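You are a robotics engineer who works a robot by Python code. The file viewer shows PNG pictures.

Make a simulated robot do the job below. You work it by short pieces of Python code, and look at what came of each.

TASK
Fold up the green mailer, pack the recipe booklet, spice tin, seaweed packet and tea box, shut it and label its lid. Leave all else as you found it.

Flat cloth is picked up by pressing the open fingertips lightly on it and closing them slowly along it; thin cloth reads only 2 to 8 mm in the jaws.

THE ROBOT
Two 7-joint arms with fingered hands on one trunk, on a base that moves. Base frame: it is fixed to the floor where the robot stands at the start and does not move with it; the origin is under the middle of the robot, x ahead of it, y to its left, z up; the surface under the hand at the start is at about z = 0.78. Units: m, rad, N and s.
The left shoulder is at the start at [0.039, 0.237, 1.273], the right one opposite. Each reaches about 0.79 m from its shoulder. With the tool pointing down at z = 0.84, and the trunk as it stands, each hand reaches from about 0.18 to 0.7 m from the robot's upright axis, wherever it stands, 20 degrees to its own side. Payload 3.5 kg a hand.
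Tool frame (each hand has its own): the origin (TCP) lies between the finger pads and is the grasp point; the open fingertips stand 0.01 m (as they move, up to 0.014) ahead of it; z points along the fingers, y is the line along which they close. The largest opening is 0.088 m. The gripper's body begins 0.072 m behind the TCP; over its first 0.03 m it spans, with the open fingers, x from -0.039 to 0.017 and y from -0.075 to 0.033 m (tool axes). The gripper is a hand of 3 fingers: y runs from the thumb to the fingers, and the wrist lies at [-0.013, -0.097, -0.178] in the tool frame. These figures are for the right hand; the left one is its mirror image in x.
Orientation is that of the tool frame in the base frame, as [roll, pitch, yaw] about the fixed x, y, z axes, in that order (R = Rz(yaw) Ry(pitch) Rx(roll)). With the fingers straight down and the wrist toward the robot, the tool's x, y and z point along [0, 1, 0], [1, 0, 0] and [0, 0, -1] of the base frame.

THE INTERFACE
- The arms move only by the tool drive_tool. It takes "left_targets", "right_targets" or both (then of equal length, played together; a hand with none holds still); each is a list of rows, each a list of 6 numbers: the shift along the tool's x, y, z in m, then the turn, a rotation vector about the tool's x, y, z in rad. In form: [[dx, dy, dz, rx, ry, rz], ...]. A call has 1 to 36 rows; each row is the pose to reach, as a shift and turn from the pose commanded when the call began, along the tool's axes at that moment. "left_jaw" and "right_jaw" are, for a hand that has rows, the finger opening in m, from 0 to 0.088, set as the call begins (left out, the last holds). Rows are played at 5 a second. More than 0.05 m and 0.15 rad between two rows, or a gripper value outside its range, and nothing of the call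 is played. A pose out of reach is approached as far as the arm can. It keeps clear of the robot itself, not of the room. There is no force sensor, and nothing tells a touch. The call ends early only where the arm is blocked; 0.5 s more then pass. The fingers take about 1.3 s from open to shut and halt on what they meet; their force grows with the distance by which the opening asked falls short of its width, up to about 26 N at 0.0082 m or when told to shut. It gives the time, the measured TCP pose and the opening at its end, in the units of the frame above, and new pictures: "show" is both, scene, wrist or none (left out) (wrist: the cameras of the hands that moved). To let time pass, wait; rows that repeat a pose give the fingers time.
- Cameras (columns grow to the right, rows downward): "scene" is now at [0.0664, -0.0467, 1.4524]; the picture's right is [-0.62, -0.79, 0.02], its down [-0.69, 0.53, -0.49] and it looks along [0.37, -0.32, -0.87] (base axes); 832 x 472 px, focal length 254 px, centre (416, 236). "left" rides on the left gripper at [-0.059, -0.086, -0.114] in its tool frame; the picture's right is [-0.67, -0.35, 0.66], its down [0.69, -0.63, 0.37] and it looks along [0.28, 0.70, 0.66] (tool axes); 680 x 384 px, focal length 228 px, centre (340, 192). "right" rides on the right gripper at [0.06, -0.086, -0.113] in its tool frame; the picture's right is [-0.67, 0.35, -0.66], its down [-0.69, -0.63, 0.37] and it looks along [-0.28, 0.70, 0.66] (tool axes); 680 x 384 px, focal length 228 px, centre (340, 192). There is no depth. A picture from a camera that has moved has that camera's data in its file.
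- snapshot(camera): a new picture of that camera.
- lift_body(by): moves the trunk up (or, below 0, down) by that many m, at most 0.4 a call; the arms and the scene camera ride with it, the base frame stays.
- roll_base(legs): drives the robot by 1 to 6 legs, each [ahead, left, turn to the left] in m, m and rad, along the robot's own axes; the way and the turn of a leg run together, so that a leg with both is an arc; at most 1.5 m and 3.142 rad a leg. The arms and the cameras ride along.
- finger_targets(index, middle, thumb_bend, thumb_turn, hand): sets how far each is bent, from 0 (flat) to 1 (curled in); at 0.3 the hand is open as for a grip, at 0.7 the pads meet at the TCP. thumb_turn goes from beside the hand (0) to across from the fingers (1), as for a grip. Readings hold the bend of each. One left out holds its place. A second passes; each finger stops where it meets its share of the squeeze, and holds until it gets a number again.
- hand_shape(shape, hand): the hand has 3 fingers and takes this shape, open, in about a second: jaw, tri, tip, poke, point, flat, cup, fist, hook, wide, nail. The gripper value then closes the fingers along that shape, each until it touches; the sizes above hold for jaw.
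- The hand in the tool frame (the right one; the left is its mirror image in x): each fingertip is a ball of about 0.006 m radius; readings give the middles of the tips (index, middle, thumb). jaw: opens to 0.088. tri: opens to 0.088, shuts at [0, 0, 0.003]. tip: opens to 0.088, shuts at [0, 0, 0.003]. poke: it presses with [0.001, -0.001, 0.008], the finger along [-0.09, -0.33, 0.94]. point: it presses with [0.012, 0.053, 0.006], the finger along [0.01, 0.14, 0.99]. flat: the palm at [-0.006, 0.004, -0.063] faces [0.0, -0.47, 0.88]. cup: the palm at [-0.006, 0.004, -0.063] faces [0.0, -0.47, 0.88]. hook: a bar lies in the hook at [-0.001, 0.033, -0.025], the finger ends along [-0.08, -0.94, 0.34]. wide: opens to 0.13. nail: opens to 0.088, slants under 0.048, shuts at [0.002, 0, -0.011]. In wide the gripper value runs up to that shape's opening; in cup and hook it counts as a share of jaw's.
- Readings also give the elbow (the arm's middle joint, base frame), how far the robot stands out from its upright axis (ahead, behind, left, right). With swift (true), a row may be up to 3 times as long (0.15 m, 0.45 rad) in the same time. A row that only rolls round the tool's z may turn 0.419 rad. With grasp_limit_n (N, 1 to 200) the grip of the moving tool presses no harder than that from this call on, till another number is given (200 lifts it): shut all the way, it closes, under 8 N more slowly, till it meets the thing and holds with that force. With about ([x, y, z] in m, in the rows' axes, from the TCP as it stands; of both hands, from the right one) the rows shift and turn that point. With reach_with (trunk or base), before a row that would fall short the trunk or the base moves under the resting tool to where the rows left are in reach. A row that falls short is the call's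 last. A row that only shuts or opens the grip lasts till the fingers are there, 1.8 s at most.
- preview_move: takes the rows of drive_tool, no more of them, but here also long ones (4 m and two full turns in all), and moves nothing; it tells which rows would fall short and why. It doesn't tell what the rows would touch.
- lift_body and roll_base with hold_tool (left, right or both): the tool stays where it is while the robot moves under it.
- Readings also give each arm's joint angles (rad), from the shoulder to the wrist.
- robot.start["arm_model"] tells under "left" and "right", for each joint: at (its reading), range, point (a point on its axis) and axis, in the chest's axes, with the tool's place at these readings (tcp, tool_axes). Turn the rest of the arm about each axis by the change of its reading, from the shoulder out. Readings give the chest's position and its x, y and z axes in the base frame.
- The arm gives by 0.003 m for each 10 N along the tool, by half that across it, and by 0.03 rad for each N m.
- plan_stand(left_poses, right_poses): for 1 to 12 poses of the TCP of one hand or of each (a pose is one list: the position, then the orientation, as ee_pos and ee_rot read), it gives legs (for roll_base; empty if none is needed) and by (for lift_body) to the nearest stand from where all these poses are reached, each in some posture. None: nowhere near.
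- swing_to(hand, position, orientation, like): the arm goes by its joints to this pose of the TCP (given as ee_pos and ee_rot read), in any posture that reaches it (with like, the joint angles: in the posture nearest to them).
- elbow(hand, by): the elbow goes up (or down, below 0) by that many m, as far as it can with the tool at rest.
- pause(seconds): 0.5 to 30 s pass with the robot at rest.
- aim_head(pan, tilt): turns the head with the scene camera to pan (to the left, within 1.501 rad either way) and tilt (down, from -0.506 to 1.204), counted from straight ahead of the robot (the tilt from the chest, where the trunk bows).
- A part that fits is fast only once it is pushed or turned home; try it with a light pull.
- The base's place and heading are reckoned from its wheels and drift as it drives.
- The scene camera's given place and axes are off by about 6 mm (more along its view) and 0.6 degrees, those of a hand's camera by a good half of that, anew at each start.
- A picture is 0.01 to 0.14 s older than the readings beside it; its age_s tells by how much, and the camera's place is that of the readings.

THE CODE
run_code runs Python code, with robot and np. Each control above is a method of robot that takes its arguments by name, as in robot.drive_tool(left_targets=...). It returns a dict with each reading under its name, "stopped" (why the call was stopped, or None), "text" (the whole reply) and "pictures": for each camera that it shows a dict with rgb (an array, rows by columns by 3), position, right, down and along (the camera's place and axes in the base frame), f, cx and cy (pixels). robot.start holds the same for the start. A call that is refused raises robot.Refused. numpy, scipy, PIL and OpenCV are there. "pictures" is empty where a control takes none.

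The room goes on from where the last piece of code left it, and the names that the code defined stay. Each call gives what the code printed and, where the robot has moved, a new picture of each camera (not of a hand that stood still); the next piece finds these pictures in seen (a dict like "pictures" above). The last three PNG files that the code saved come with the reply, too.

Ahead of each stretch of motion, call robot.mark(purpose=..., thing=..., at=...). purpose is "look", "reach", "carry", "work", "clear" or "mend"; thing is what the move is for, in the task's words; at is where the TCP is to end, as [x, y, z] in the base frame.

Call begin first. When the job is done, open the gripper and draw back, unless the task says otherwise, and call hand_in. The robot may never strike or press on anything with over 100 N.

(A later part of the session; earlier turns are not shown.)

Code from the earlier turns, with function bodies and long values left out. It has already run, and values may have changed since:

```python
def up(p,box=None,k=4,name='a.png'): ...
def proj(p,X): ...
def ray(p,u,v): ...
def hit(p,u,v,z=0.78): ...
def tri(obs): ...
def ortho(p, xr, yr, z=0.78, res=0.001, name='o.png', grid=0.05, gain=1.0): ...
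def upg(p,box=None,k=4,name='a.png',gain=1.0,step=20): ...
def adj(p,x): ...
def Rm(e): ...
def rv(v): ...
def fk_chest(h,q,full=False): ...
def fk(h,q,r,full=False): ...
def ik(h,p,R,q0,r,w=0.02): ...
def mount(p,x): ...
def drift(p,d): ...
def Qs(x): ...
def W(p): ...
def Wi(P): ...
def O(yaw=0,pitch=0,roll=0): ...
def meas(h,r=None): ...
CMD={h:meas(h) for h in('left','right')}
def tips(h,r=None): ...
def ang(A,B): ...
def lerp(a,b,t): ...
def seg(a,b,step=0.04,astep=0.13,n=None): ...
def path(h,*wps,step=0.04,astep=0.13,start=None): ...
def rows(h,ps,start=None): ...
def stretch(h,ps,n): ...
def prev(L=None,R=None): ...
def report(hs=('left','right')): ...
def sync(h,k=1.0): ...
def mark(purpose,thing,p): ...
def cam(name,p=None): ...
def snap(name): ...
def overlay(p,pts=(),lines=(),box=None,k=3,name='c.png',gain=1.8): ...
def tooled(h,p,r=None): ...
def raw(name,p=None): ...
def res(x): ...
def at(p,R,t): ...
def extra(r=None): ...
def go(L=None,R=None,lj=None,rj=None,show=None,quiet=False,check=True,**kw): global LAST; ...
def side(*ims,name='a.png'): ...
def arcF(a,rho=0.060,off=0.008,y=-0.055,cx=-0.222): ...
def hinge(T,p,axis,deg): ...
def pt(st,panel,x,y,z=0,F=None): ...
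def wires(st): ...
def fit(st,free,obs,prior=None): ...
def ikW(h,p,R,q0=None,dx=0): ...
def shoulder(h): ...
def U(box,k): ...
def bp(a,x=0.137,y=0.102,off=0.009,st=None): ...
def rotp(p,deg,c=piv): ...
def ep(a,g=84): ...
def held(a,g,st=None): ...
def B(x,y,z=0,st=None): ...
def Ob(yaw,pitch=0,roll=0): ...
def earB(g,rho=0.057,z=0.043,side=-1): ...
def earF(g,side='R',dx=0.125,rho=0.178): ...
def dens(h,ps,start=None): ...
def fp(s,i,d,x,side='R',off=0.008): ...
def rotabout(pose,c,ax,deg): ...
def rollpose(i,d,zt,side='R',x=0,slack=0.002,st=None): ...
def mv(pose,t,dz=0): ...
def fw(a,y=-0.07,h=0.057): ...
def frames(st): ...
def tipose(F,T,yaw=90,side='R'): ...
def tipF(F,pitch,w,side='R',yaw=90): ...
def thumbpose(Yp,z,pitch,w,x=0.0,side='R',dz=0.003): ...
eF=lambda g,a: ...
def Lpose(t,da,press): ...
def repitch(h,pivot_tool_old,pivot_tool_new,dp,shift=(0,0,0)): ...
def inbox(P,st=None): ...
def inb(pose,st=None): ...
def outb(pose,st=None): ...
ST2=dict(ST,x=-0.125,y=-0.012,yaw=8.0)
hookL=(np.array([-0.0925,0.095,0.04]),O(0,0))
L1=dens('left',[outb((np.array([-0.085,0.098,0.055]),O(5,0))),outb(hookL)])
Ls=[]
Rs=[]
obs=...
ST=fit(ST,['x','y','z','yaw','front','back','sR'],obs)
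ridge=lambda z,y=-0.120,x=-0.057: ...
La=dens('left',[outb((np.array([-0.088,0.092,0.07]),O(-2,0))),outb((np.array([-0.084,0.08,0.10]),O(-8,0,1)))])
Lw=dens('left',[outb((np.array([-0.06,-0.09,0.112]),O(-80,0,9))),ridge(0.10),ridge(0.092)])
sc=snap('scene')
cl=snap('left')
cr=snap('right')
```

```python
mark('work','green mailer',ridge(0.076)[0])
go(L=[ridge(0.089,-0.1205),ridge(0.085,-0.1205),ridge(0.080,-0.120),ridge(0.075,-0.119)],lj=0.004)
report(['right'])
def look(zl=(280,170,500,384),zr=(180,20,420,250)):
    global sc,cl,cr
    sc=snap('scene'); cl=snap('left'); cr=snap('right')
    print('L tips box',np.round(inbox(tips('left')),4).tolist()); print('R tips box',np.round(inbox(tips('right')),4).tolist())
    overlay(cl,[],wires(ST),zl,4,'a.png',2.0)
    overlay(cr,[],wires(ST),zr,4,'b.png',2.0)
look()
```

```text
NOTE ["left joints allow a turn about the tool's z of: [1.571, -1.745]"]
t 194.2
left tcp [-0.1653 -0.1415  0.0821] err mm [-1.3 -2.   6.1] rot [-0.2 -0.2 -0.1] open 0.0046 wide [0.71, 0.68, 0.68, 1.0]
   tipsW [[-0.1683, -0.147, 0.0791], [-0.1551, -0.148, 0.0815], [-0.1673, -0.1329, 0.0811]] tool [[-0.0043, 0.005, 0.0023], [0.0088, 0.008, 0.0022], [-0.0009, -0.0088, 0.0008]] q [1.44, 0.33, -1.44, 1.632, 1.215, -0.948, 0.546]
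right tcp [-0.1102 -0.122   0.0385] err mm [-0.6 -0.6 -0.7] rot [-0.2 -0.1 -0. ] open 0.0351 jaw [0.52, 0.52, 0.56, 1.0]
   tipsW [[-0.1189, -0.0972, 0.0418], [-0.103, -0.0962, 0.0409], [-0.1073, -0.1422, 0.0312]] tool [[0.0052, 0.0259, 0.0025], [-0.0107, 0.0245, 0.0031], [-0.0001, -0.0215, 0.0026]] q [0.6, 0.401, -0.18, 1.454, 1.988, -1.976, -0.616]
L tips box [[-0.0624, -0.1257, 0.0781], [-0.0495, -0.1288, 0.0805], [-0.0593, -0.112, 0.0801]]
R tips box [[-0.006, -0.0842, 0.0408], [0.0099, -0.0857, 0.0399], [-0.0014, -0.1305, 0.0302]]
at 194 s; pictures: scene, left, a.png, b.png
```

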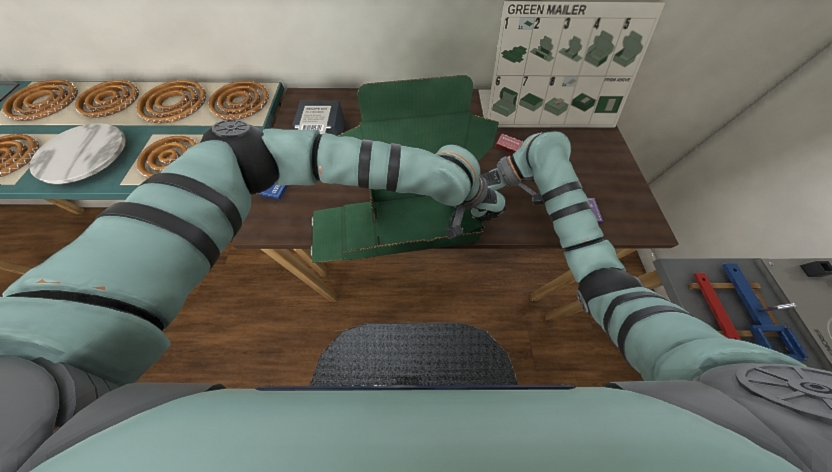

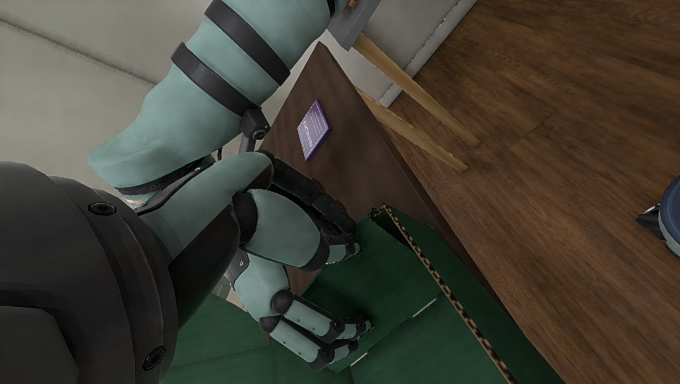

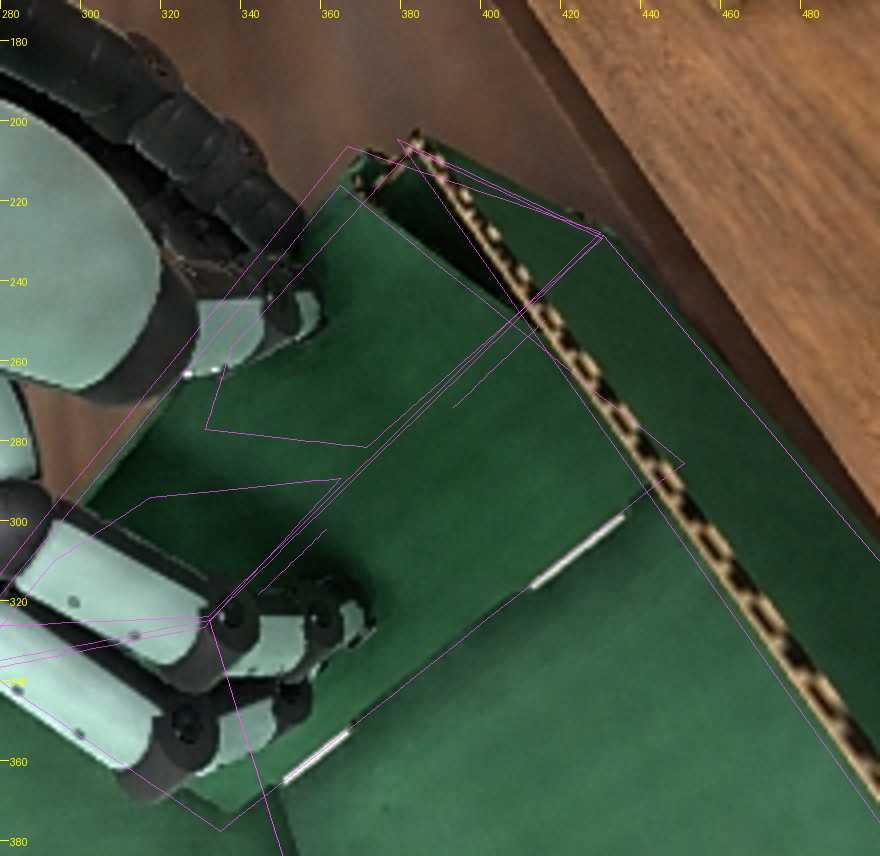

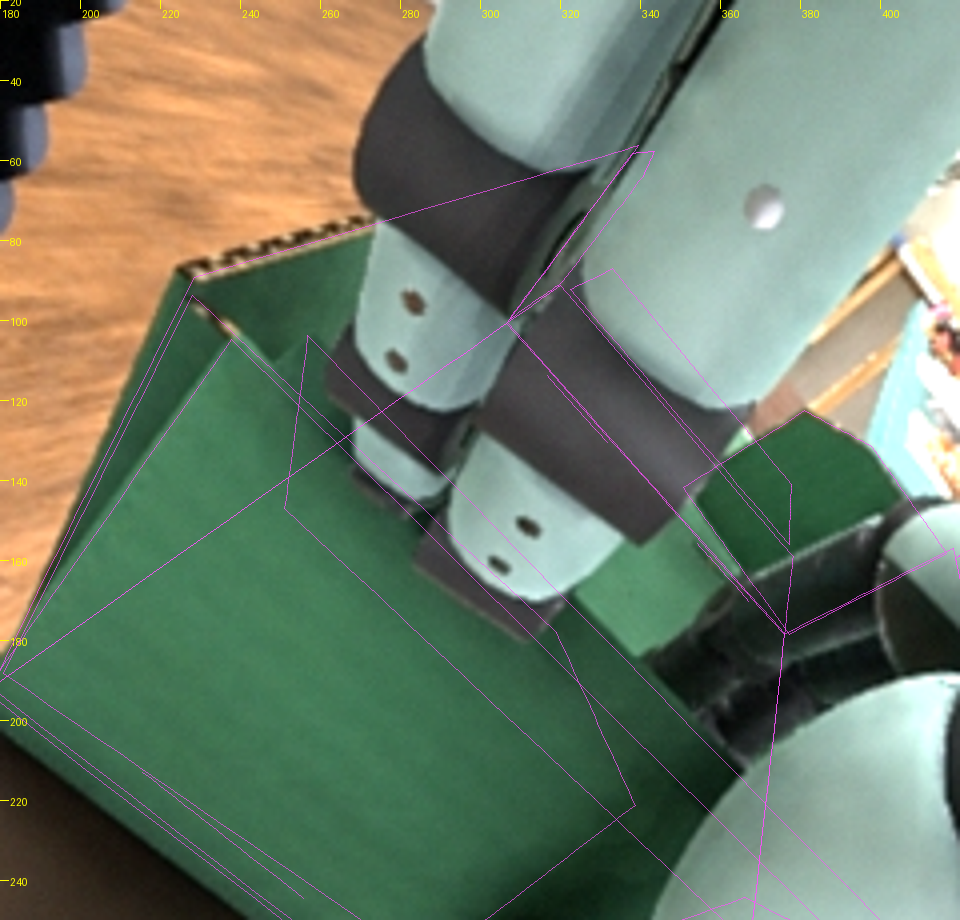

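```python
rp=lambda y,z,p,x=0.0: outb((np.array([x,y,z]),O(90,p)))
print(inb(CMD['right'])[0])
mark('work','green mailer',rp(-0.1135,0.031,1)[0])
go(L=[ridge(0.072,-0.1185),ridge(0.070,-0.118)],quiet=True)
go(R=path('right',rp(-0.1135,0.031,1),step=0.002,astep=0.04),L=[ridge(0.070,-0.1175)],rj=0.0)
look()
```

```text
[-0.0005 -0.1096  0.0382]
NOTE ["left joints allow a turn about the tool's z of: [1.571, -1.745]"]
NOTE ["left joints allow a turn about the tool's z of: [1.571, -1.745]", "right joints allow a turn about the tool's z of: [1.222, -2.618]"]
t 196.8
left tcp [-0.1656 -0.1388  0.0746] err mm [-1.3 -0.8  3.6] rot [ 0.1 -0.3 -0. ] open 0.0063 wide [0.66, 0.67, 0.67, 1.0]
   tipsW [[-0.1697, -0.1486, 0.0701], [-0.1551, -0.1461, 0.0731], [-0.1656, -0.13, 0.0721]] tool [[-0.0063, 0.0091, 0.0034], [0.0088, 0.0089, 0.0031], [0.0009, -0.0087, 0.0027]] q [1.424, 0.328, -1.449, 1.625, 1.197, -0.941, 0.541]
right tcp [-0.1103 -0.1232  0.0353] err mm [-1.8  2.1  3.3] rot [ 0.6 -0.1 -0. ] open 0.0218 jaw [0.62, 0.6, 0.62, 1.0]
   tipsW [[-0.1181, -0.1084, 0.0335], [-0.1039, -0.1036, 0.0331], [-0.1095, -0.136, 0.0342]] tool [[0.0054, 0.0157, 0.0022], [-0.0093, 0.0183, 0.0027], [0.0012, -0.0128, 0.0007]] q [0.641, 0.429, -0.281, 1.513, 1.871, -2.0, -0.51]
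L tips box [[-0.064, -0.1271, 0.0691], [-0.0492, -0.127, 0.0721], [-0.0571, -0.1094, 0.0711]]
R tips box [[-0.0068, -0.0954, 0.0325], [0.0079, -0.0928, 0.0321], [-0.0026, -0.124, 0.0332]]
at 197 s; pictures: scene, right, left, a.png, b.png
```

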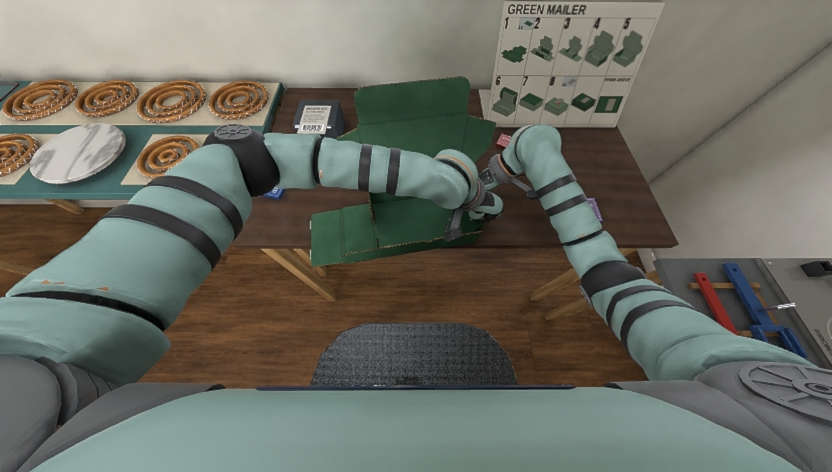

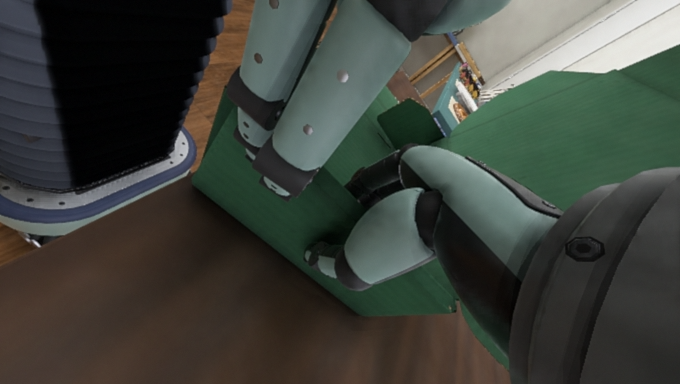

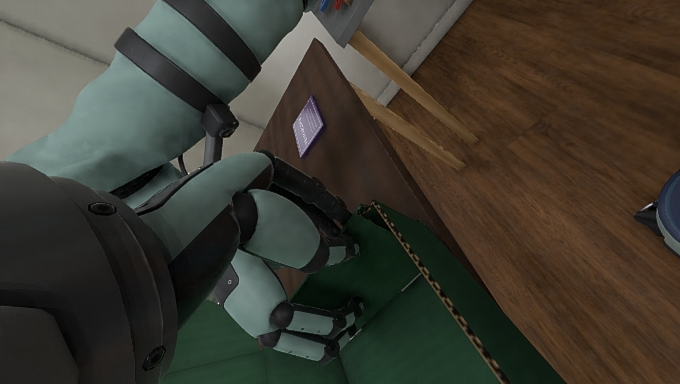

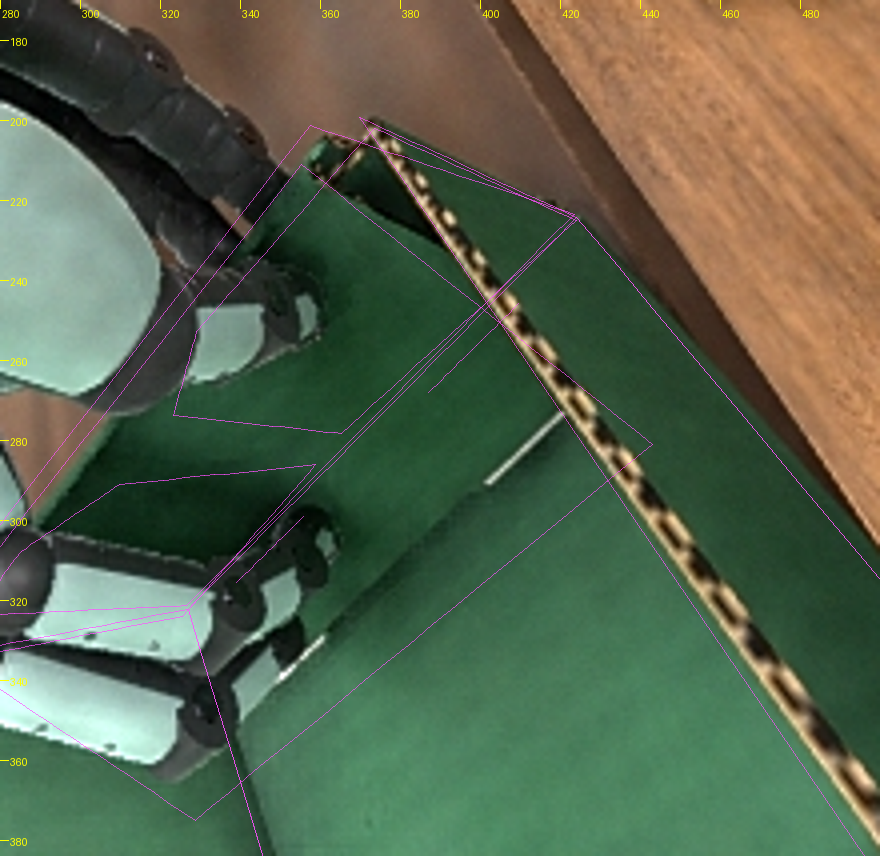

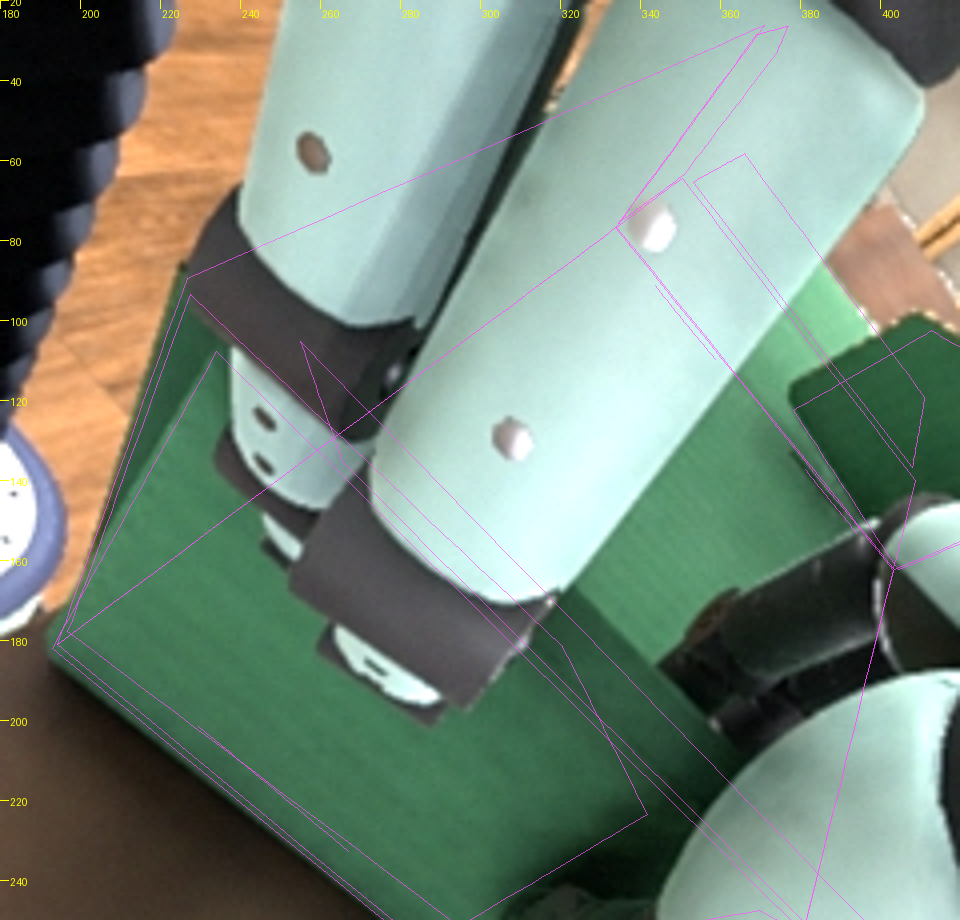

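```python
upg(cl,(320,180,480,384),5,'a.png',2.5,10)
upg(cr,(170,20,480,340),3.2,'b.png',2.2,10)
upg(sc,(300,70,540,280),4,'c.png',1.5,10)
```

```text
at 197 s; pictures: a.png, b.png, c.png
```

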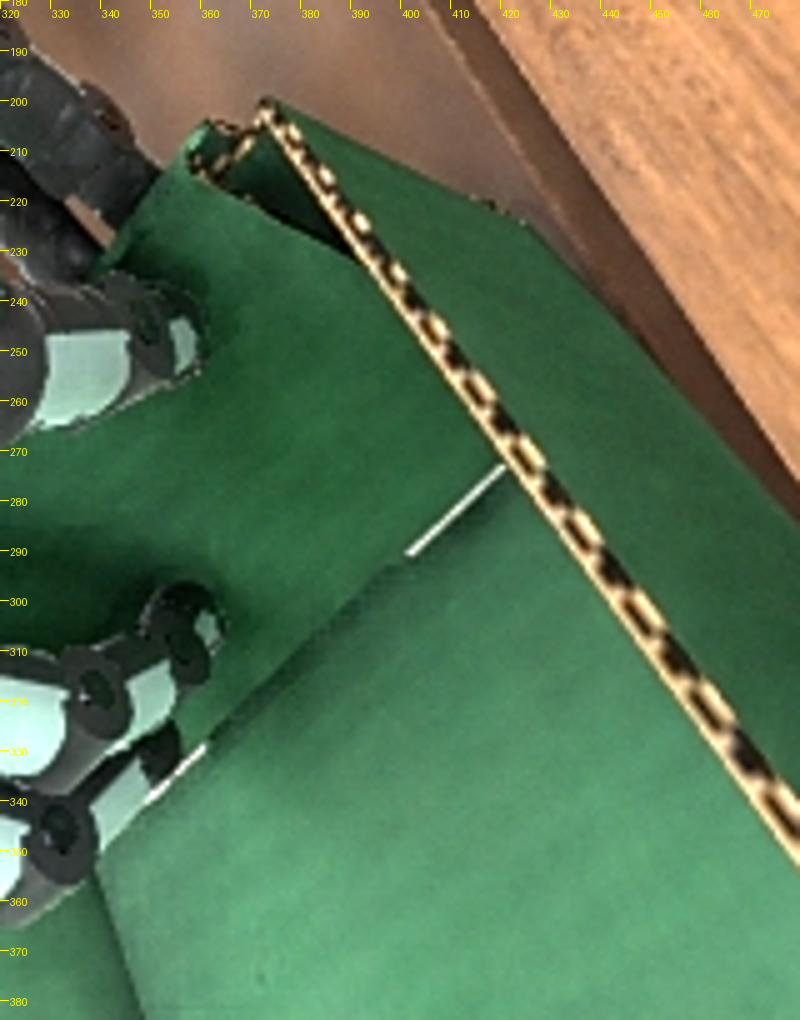

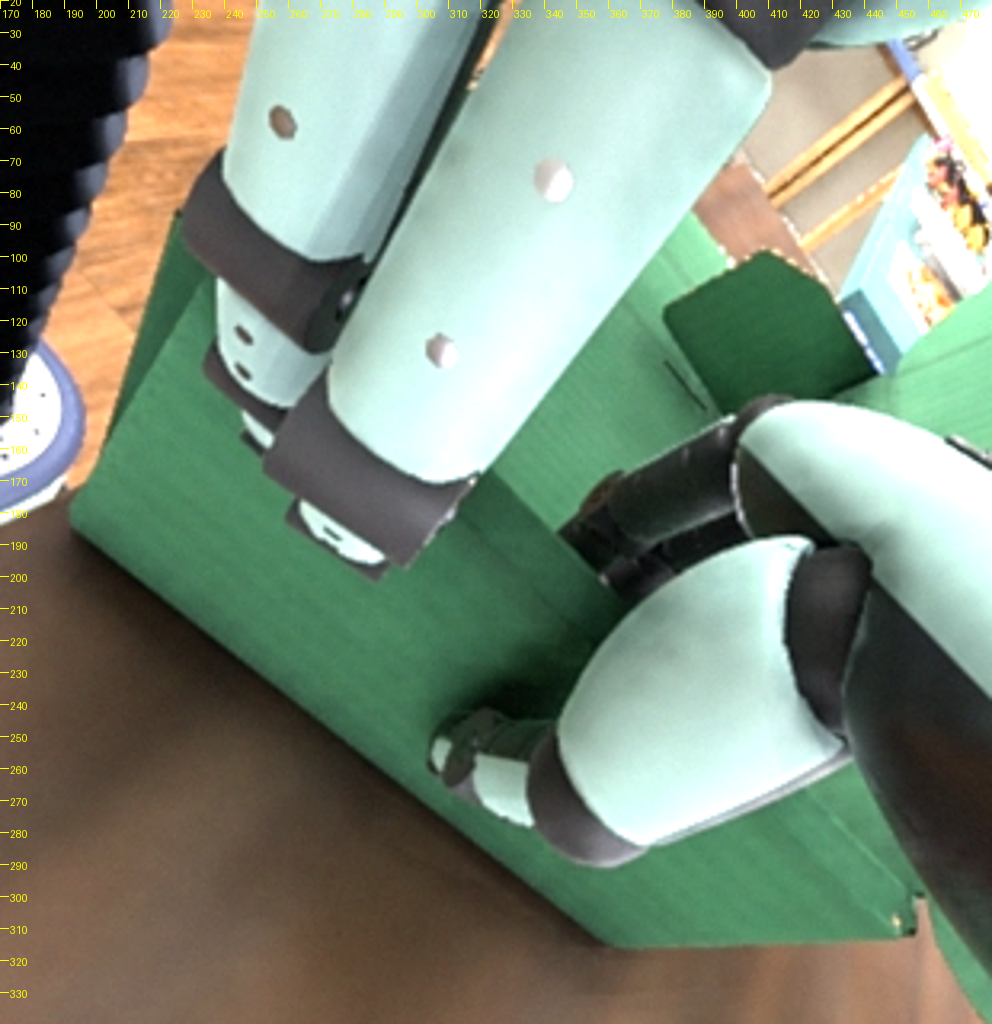

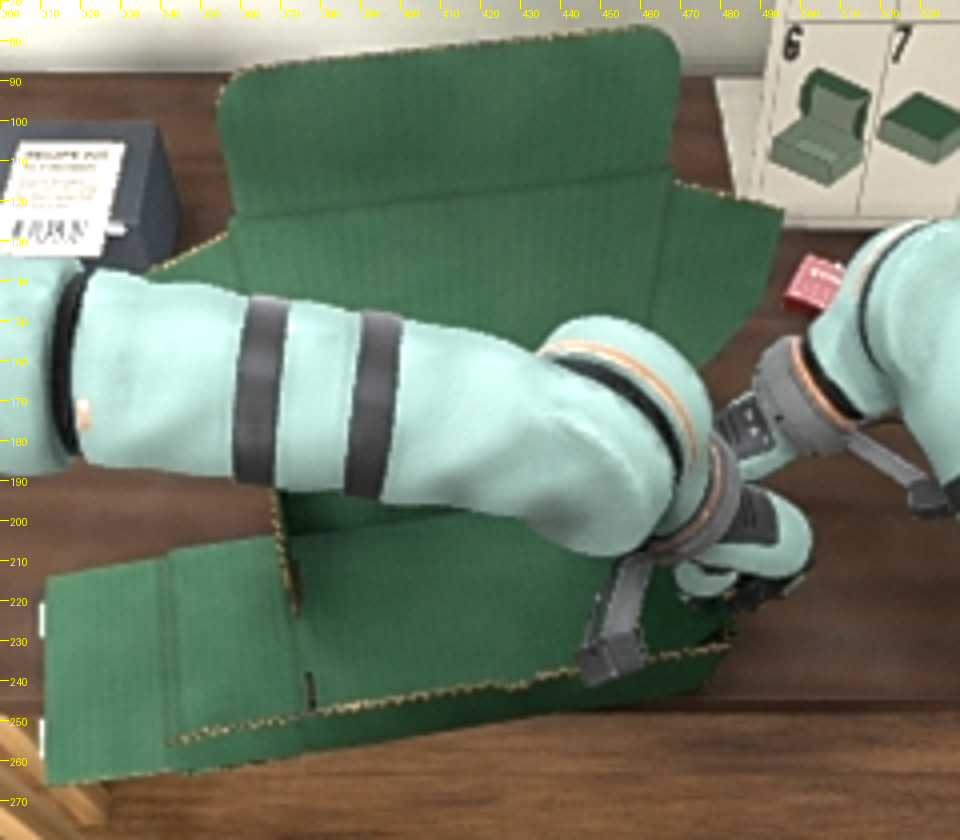

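```python
ul=U((320,180),5); ur=U((170,20),3.2); us=U((300,70),4)
obs=[(cr,ur(72,522),'base',-0.0807,-0.1235),(cr,ur(610,947),'base',0.0807,-0.1235),(cr,ur(898,935),'sR',0.0807,-0.198),(cr,ur(667,362),'base',0.026,0.117),(cr,ur(706,410),'base',0.058,0.117),
(cl,ul(266,105),'front',-0.1547,-0.1215),(cl,ul(210,125),'sR',-0.0807,-0.198),(cl,ul(195,166),'iR',-0.077,-0.205),(cl,ul(525,222),'base',-0.0807,-0.1215),
(cl,ul(408,553),'iR',-0.028,-0.282),(cl,ul(205,746),'iR',0.028,-0.282),
(sc,us(783,211),'dR',0.278,-0.178),(sc,us(47,783),'iL',-0.073,0.279),(sc,us(47,580),'iL',0.073,0.279),(sc,us(168,743),'eFL',-0.136,0.196)]
ST=fit(ST,['x','y','z','yaw','front','back','sR','iR','kR'],obs)
print('L tips box',np.round(inbox(tips('left')),4).tolist()); print('R tips box',np.round(inbox(tips('right')),4).tolist())
print('tab',inbox(pt(ST,'iR',0,-0.282)),'c3',inbox(pt(ST,'iR',0,-0.205)))
```

```text
{'x': -0.1306, 'y': -0.0107, 'z': -0.0013, 'yaw': 10.3958, 'front': 84.8059, 'back': 83.8162, 'sR': 88.896, 'iR': 161.8017, 'kR': -34.5029} res [-1.5 -0.4  1.8  0.3  1.8  0.8 -0.7  0.5  0.1  1.  -0.5  0.   1.3  0.6 -1.   0.2  2.1  0.6 -0.7  1.3  2.  -1.4 -0.3  0.2  0.3  1.1  0.3  0.2 -0.3  1.4]
L tips box [[-0.0633, -0.1286, 0.0714], [-0.0485, -0.1288, 0.0744], [-0.0559, -0.111, 0.0734]]
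R tips box [[-0.0053, -0.0984, 0.0348], [0.0095, -0.0962, 0.0344], [-0.0019, -0.127, 0.0355]]
tab [-0.     -0.0935  0.0077] c3 [-0.     -0.119   0.0804]
at 197 s; pictures: none, as the robot has not moved
```

```python
PL=np.array([0.006,0.004,-0.063])
palm=lambda x,y,z,p=28,yw=-90: outb(at(np.array([x,y,z]),O(yw,p),PL))
for P in [palm(-0.052,-0.05,0.135),palm(-0.052,-0.119,0.10),palm(-0.052,-0.119,0.078),palm(-0.052,-0.119,0.078,20),palm(-0.052,-0.119,0.078,33)]:
    p,R=inb(P)
    print('tcp',np.round(p,3),'cam',np.round(p+R@[-0.059,-0.086,-0.114],3),'wrist',np.round(p+R@[0.013,-0.097,-0.178],3),'body',np.round(p+R@[-0.017,-0.075,-0.072],3),ikW('left',*P)[0].round(2))
p,R=inb(meas('right')); print('right cam',p+R@[0.06,-0.086,-0.113],'wrist',p+R@[-0.013,-0.097,-0.178])
c=inb(CMD['left']); print(c[0])
Lup=dens('left',[outb((c[0]+[0,0,0.028],c[1])),palm(-0.052,-0.045,0.165,12,-90),palm(-0.052,-0.03,0.14,28)])
for P in Lup: print(np.round(inb(P)[0],3))
print(prev(L=Lup+dens('left',[palm(-0.052,-0.119,0.10),palm(-0.052,-0.119,0.07)],start=Lup[-1])))
```

```text
tcp [-0.058 -0.076  0.077] cam [-0.117  0.053  0.138] wrist [-0.045  0.093  0.189] body [-0.075  0.024  0.106] [ 1.14  0.61 -1.4   1.77  1.02 -0.27  0.23]
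tcp [-0.058 -0.145  0.042] cam [-0.117 -0.016  0.103] wrist [-0.045  0.024  0.154] body [-0.075 -0.045  0.071] [ 1.19  0.36 -1.47  1.48  0.99 -0.18  0.22]
tcp [-0.058 -0.145  0.02 ] cam [-0.117 -0.016  0.081] wrist [-0.045  0.024  0.132] body [-0.075 -0.045  0.049] [ 1.19  0.33 -1.53  1.41  0.96 -0.1   0.22]
tcp [-0.058 -0.137  0.017] cam [-0.117 -0.017  0.095] wrist [-0.045  0.015  0.152] body [-0.075 -0.042  0.059] [ 1.21  0.33 -1.5   1.44  1.12 -0.31  0.19]
tcp [-0.058 -0.15   0.023] cam [-0.117 -0.016  0.072] wrist [-0.045  0.028  0.119] body [-0.075 -0.048  0.043] [ 1.15  0.33 -1.52  1.38  0.87  0.01  0.22]
right cam [-0.0631 -0.2017  0.1469] wrist [ 0.0093 -0.2164  0.2119]
[-0.0561 -0.1191  0.0723]
[-0.056 -0.119  0.1  ]
[-0.057 -0.087  0.101]
[-0.058 -0.054  0.103]
[-0.058 -0.055  0.093]
[-0.058 -0.056  0.082]
every row is in reach
left fingertips at the last pose, as now bent (base frame): [[0.186, -0.487, 0.795], [0.201, -0.486, 0.796], [0.192, -0.469, 0.788]]
at 197 s; pictures: scene
```

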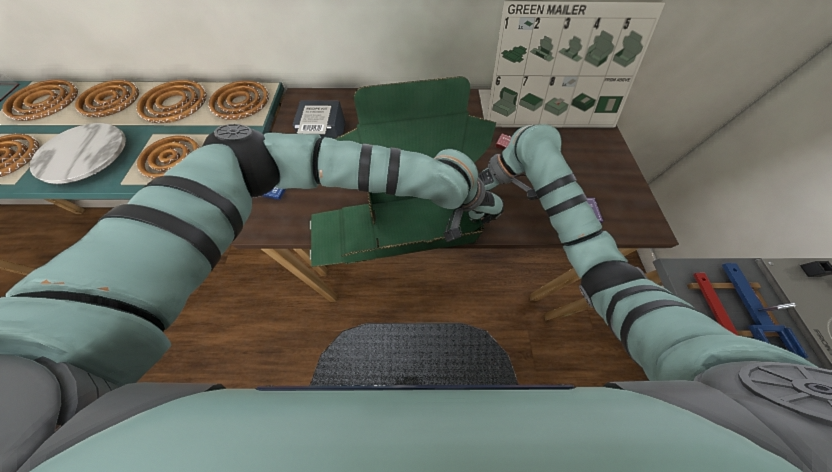

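```python
Lup=dens('left',[outb((c[0]+[0,0,0.010],c[1])),outb((c[0]+[0,0.004,0.028],c[1])),palm(-0.052,-0.05,0.16,14,-90),palm(-0.052,-0.04,0.125,26)])
mark('reach','green mailer',palm(-0.052,-0.119,0.085)[0])
go(L=Lup,lj=0.016,quiet=True)
LAST=robot.hand_shape(shape='flat',hand='left')
report()
tt=np.array(LAST['left_fingertips']); print('proud of palm',(tt-PL)@np.array([0,-0.47,0.88]))
look((0,0,680,384),(100,0,500,384))
upg(cl,None,2,'a.png',2.0); upg(cr,None,2,'b.png',2.0)
```

```text
NOTE ["left joints allow a turn about the tool's z of: [0.0, -1.396]"]
left tcp [-0.1709 -0.0796  0.0584] err mm [ 5.2  4.5 -6.9] rot [ 1.2 -0.8  0.8] open 0.0808 flat [0.06, 0.04, 0.7, 0.25]
   tipsW [[-0.1695, -0.1427, 0.1051], [-0.1486, -0.1486, 0.1042], [-0.1994, -0.1094, 0.0983]] tool [[-0.01, 0.0762, -0.0163], [0.0093, 0.0845, -0.011], [-0.033, 0.0386, -0.0267]] q [1.08, 0.632, -1.356, 1.791, 1.063, -0.356, 0.164]
right tcp [-0.1107 -0.126   0.0423] err mm [-2.1 -0.8 10.3] rot [ 1.1 -0.   0.3] open 0.0227 jaw [0.65, 0.59, 0.61, 1.0]
   tipsW [[-0.12, -0.1131, 0.0411], [-0.1049, -0.1056, 0.0406], [-0.1087, -0.1409, 0.0398]] tool [[0.0071, 0.0142, 0.0017], [-0.009, 0.0192, 0.0024], [0.0005, -0.0151, 0.002]] q [0.646, 0.445, -0.281, 1.536, 1.901, -2.012, -0.487]
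proud of palm [0.0072 0.0079 0.0157]
L tips box [[-0.0621, -0.1228, 0.1064], [-0.0426, -0.1323, 0.1055], [-0.0854, -0.0847, 0.0996]]
R tips box [[-0.008, -0.1026, 0.0424], [0.0082, -0.0979, 0.0419], [-0.002, -0.132, 0.0411]]
at 200 s; pictures: scene, right, left, a.png, b.png
```

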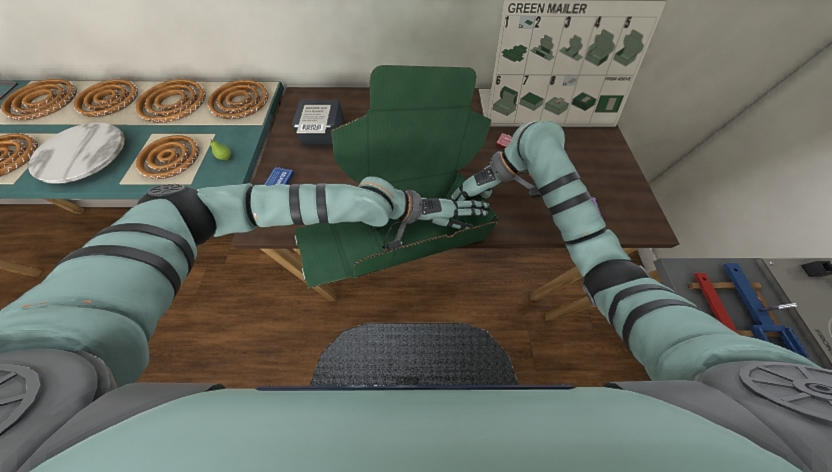

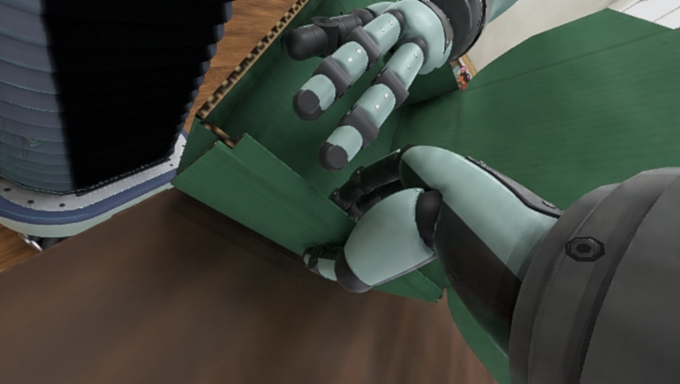

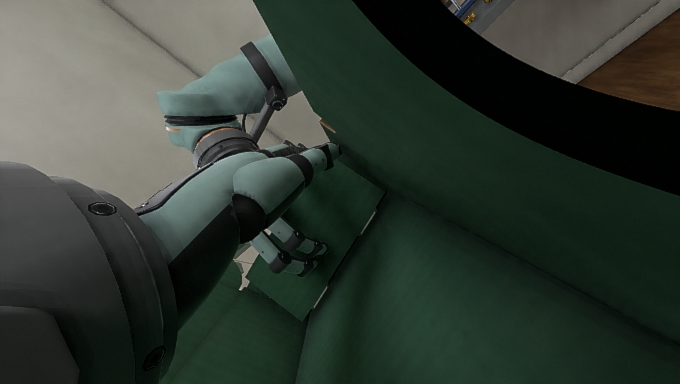

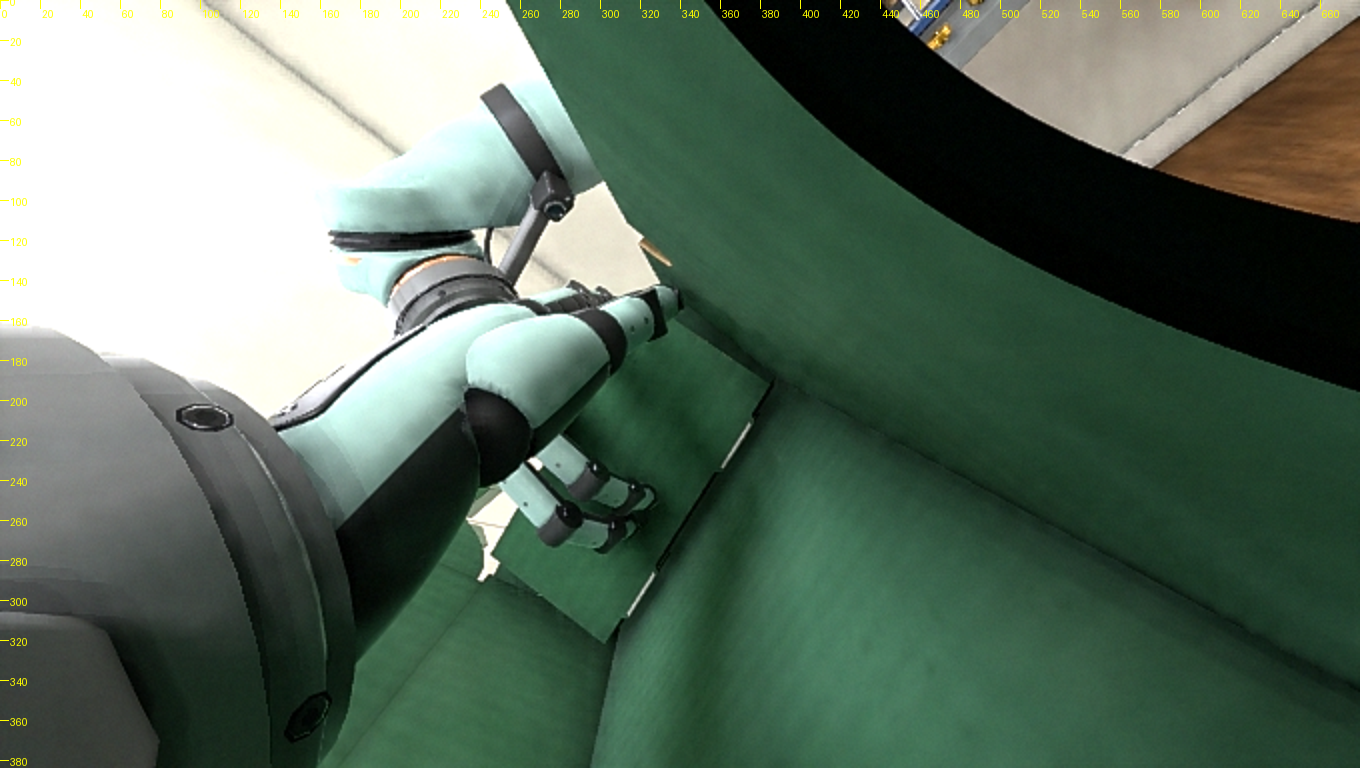

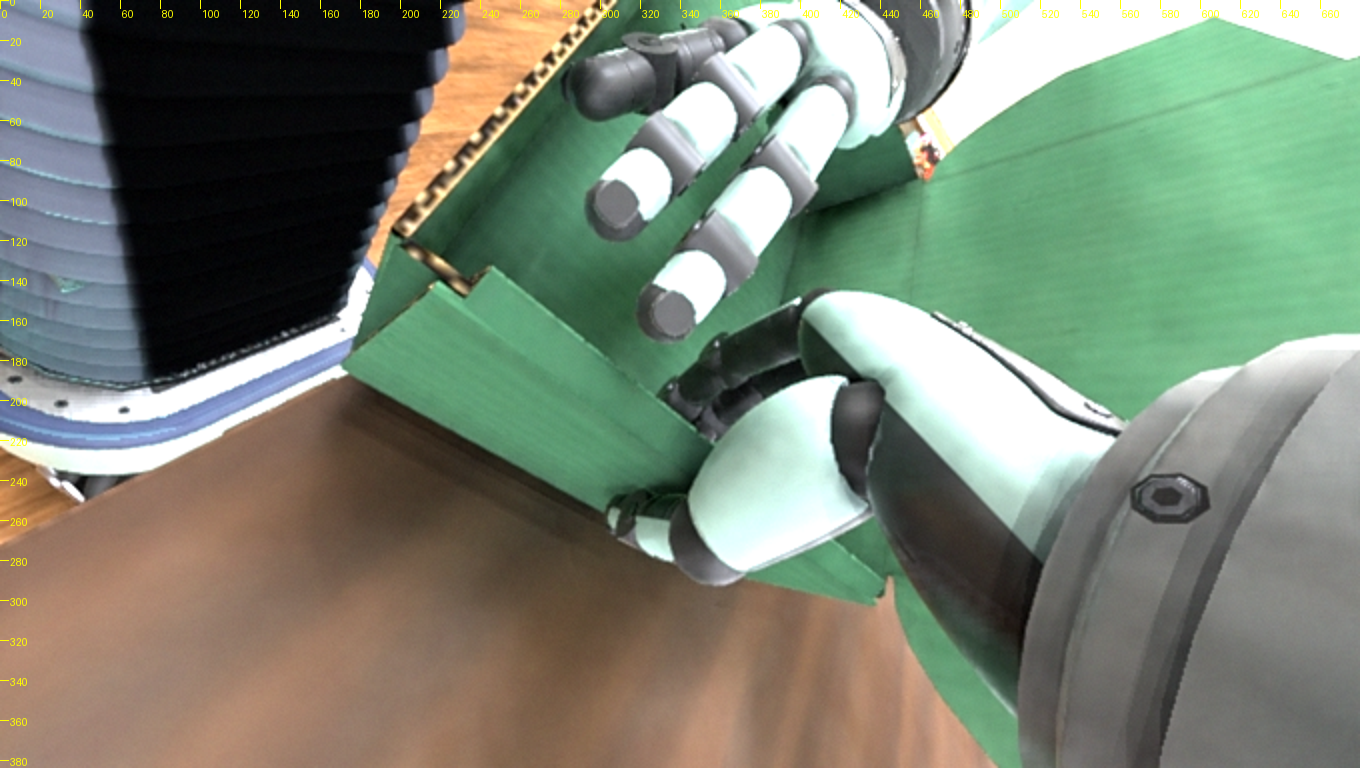

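```python
ST_flat=dict(ST)
obs=[(cr,(171.5,183),'base',-0.0807,-0.1235),(cr,(218.5,142),'sR',-0.0807,-0.198),(cr,(247.5,133.5),'iR',-0.077,-0.205),(cr,(199,115),'front',-0.1547,-0.1215),(cr,(438.5,301.5),'sR',0.0807,-0.198),
(cl,(386,190),'iR',-0.073,-0.279),(cl,(303.5,321),'iR',0.073,-0.279),(cl,(246.5,279.5),'iR',0.077,-0.205),
(sc,(332,131),'dL',0.278,0.178),(sc,(490,117),'dR',0.278,-0.178),(sc,(297,228),'iL',0.073,0.279),(sc,(305,287),'iL',-0.073,0.279)]
S3=fit(ST,['x','y','z','yaw','tilt','roll','front','back','sR','iR','kR'],obs)
p,R=meas('left')
print('cam in box',inbox(p+R@[-0.059,-0.086,-0.114],S3),'tips',inbox(tips('left'),S3)); print('R tips',inbox(tips('right'),S3))
for c_ in[(0.0807,0.1225),(0.0807,-0.1225),(-0.0807,0.1225),(-0.0807,-0.1225)]: print(c_,pt(S3,'base',*c_))
overlay(sc,[],wires(S3),(270,50,560,300),4,'c.png',1.5)
overlay(cr,[],wires(S3),None,2,'b.png',1.5)
```

```text
{'x': -0.162, 'y': -0.0173, 'z': 0.0396, 'yaw': 24.3514, 'tilt': 8.4204, 'roll': 13.071, 'front': 83.8865, 'back': 83.8721, 'sR': 88.0992, 'iR': 171.1012, 'kR': -5.95} res [-2.9 -3.   1.5  0.2 -1.8 -0.7 -0.4  0.6 -0.3  2.4 -3.5  5.5  0.4 -0.1 -3.6  2.  -1.6  0.2 -0.7  2.  -2.6  0.6  1.7 -0.6]
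cam in box [-0.0753  0.0981  0.0538] tips [[-0.0675 -0.0956  0.08  ]
 [-0.051  -0.1088  0.0845]
 [-0.0798 -0.056   0.0618]]
R tips [[-0.0014 -0.1016  0.0249]
 [ 0.0153 -0.1005  0.0267]
 [-0.0025 -0.1311  0.0302]]
(0.0807, 0.1225) [-0.1348  0.126   0.0552]
(0.0807, -0.1225) [-0.0438 -0.0948  0.0004]
(-0.0807, 0.1225) [-0.2802  0.0602  0.0788]
(-0.0807, -0.1225) [-0.1892 -0.1606  0.024 ]
at 200 s; pictures: c.png, b.png
```

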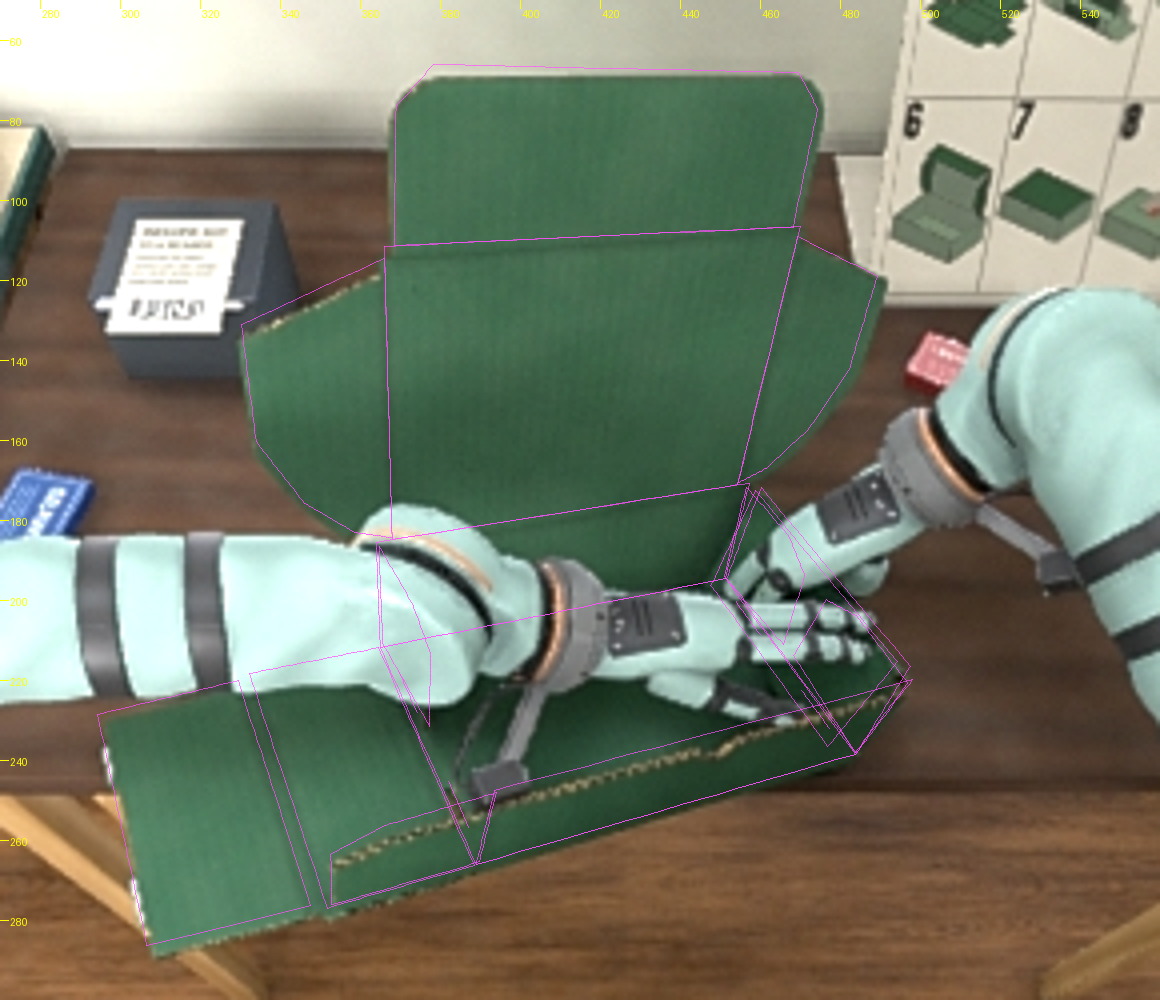

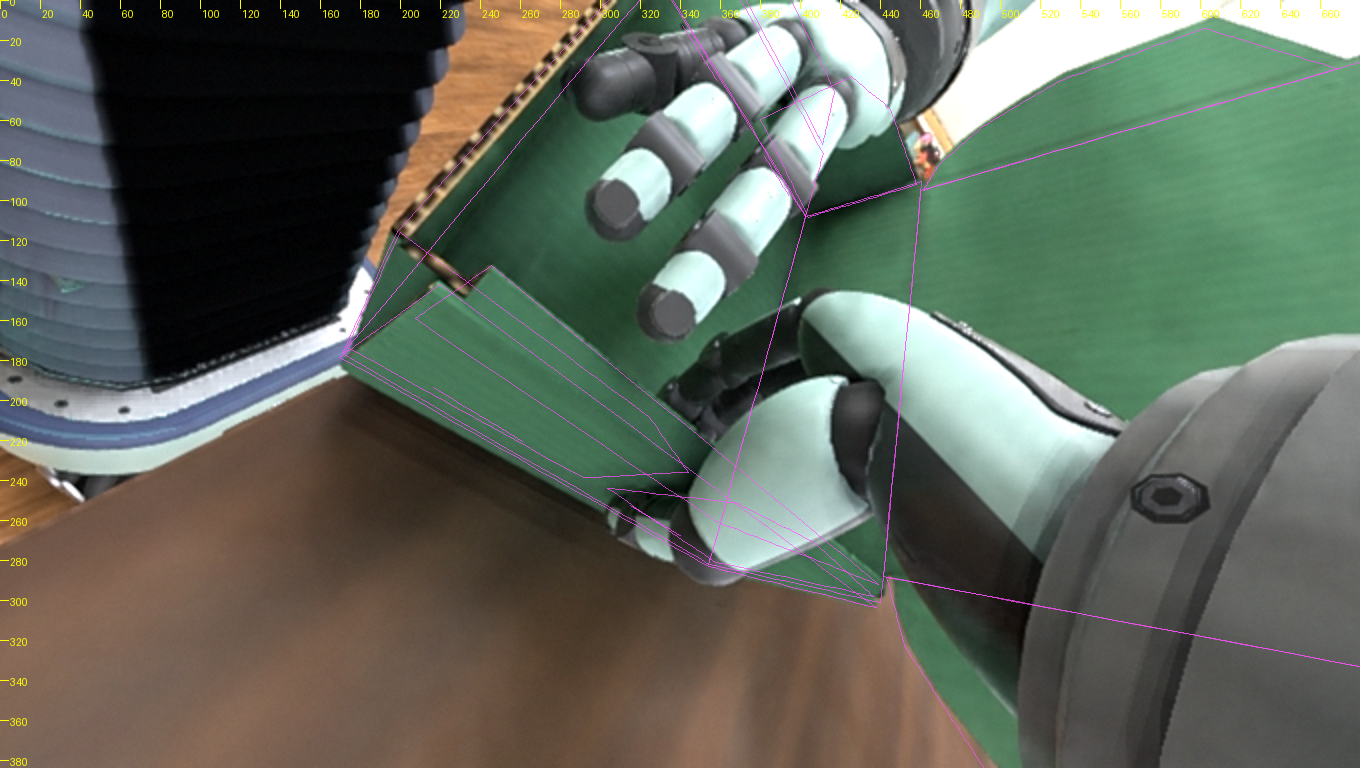

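```python
mark('mend','green mailer',CMD['right'][0])
LAST=robot.finger_targets(thumb_turn=0.45,hand='left')
report()
ST=dict(ST_flat)
go(R=path('right',rp(-0.1145,0.0335,-12,x=-0.002),step=0.002,astep=0.06))
report(['left'])
sc=snap('scene'); cl=snap('left'); cr=snap('right')
overlay(sc,[],wires(ST),(270,50,560,300),4,'c.png',1.5)
overlay(cr,[],wires(ST),None,2,'b.png',1.5)
overlay(cl,[],wires(ST),None,2,'a.png',1.8)
```

```text
left tcp [-0.1763 -0.0821  0.0649] err mm [-0.2  2.  -0.4] rot [ 0.2 -0.3 -0. ] open 0.0259 fingers [0.0, 0.0, 0.32, 0.06]
   tipsW [[-0.1753, -0.1464, 0.1193], [-0.1544, -0.1527, 0.1179], [-0.1993, -0.1151, 0.1183]] tool [[-0.0103, 0.0808, -0.0213], [0.0091, 0.0891, -0.0156], [-0.0283, 0.0488, -0.0358]] q [1.089, 0.639, -1.358, 1.812, 1.079, -0.344, 0.162]
right tcp [-0.1086 -0.1253  0.034 ] err mm [-0.1 -0.1  2. ] rot [ 0.2  0.  -0.3] open 0.0185 jaw [0.64, 0.59, 0.63, 1.0]
   tipsW [[-0.1156, -0.1118, 0.0321], [-0.1026, -0.106, 0.0307], [-0.1063, -0.1365, 0.0333]] tool [[0.0049, 0.0143, 0.0022], [-0.0089, 0.0181, 0.0037], [-0.0006, -0.0114, 0.0005]] q [0.642, 0.433, -0.283, 1.517, 1.868, -2.002, -0.503]
NOTE ["right joints allow a turn about the tool's z of: [1.92, -2.793]"]
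t 202.0
right tcp [-0.1126 -0.1236  0.0334] err mm [-0.7  0.1  1.2] rot [ 0.5 -0.2  0.3] open 0.0182 jaw [0.68, 0.62, 0.63, 1.0]
   tipsW [[-0.1188, -0.1128, 0.0298], [-0.107, -0.1065, 0.0285], [-0.1084, -0.1362, 0.034]] tool [[0.0041, 0.0123, 0.0011], [-0.0086, 0.0165, 0.0017], [-0.0018, -0.013, 0.0021]] q [0.695, 0.438, -0.403, 1.581, 1.759, -2.087, -0.353]
left tcp [-0.1761 -0.0823  0.0645] err mm [ 0.   1.8 -0.8] rot [ 0.2 -0.3 -0. ] open 0.0259 fingers [0.0, 0.0, 0.32, 0.03]
   tipsW [[-0.175, -0.1466, 0.1189], [-0.1542, -0.1529, 0.1175], [-0.1989, -0.1144, 0.1181]] tool [[-0.0103, 0.0808, -0.0213], [0.0091, 0.0891, -0.0156], [-0.028, 0.0482, -0.0364]] q [1.089, 0.637, -1.36, 1.81, 1.079, -0.342, 0.161]
at 202 s; pictures: scene, right, left, c.png, b.png, a.png
```

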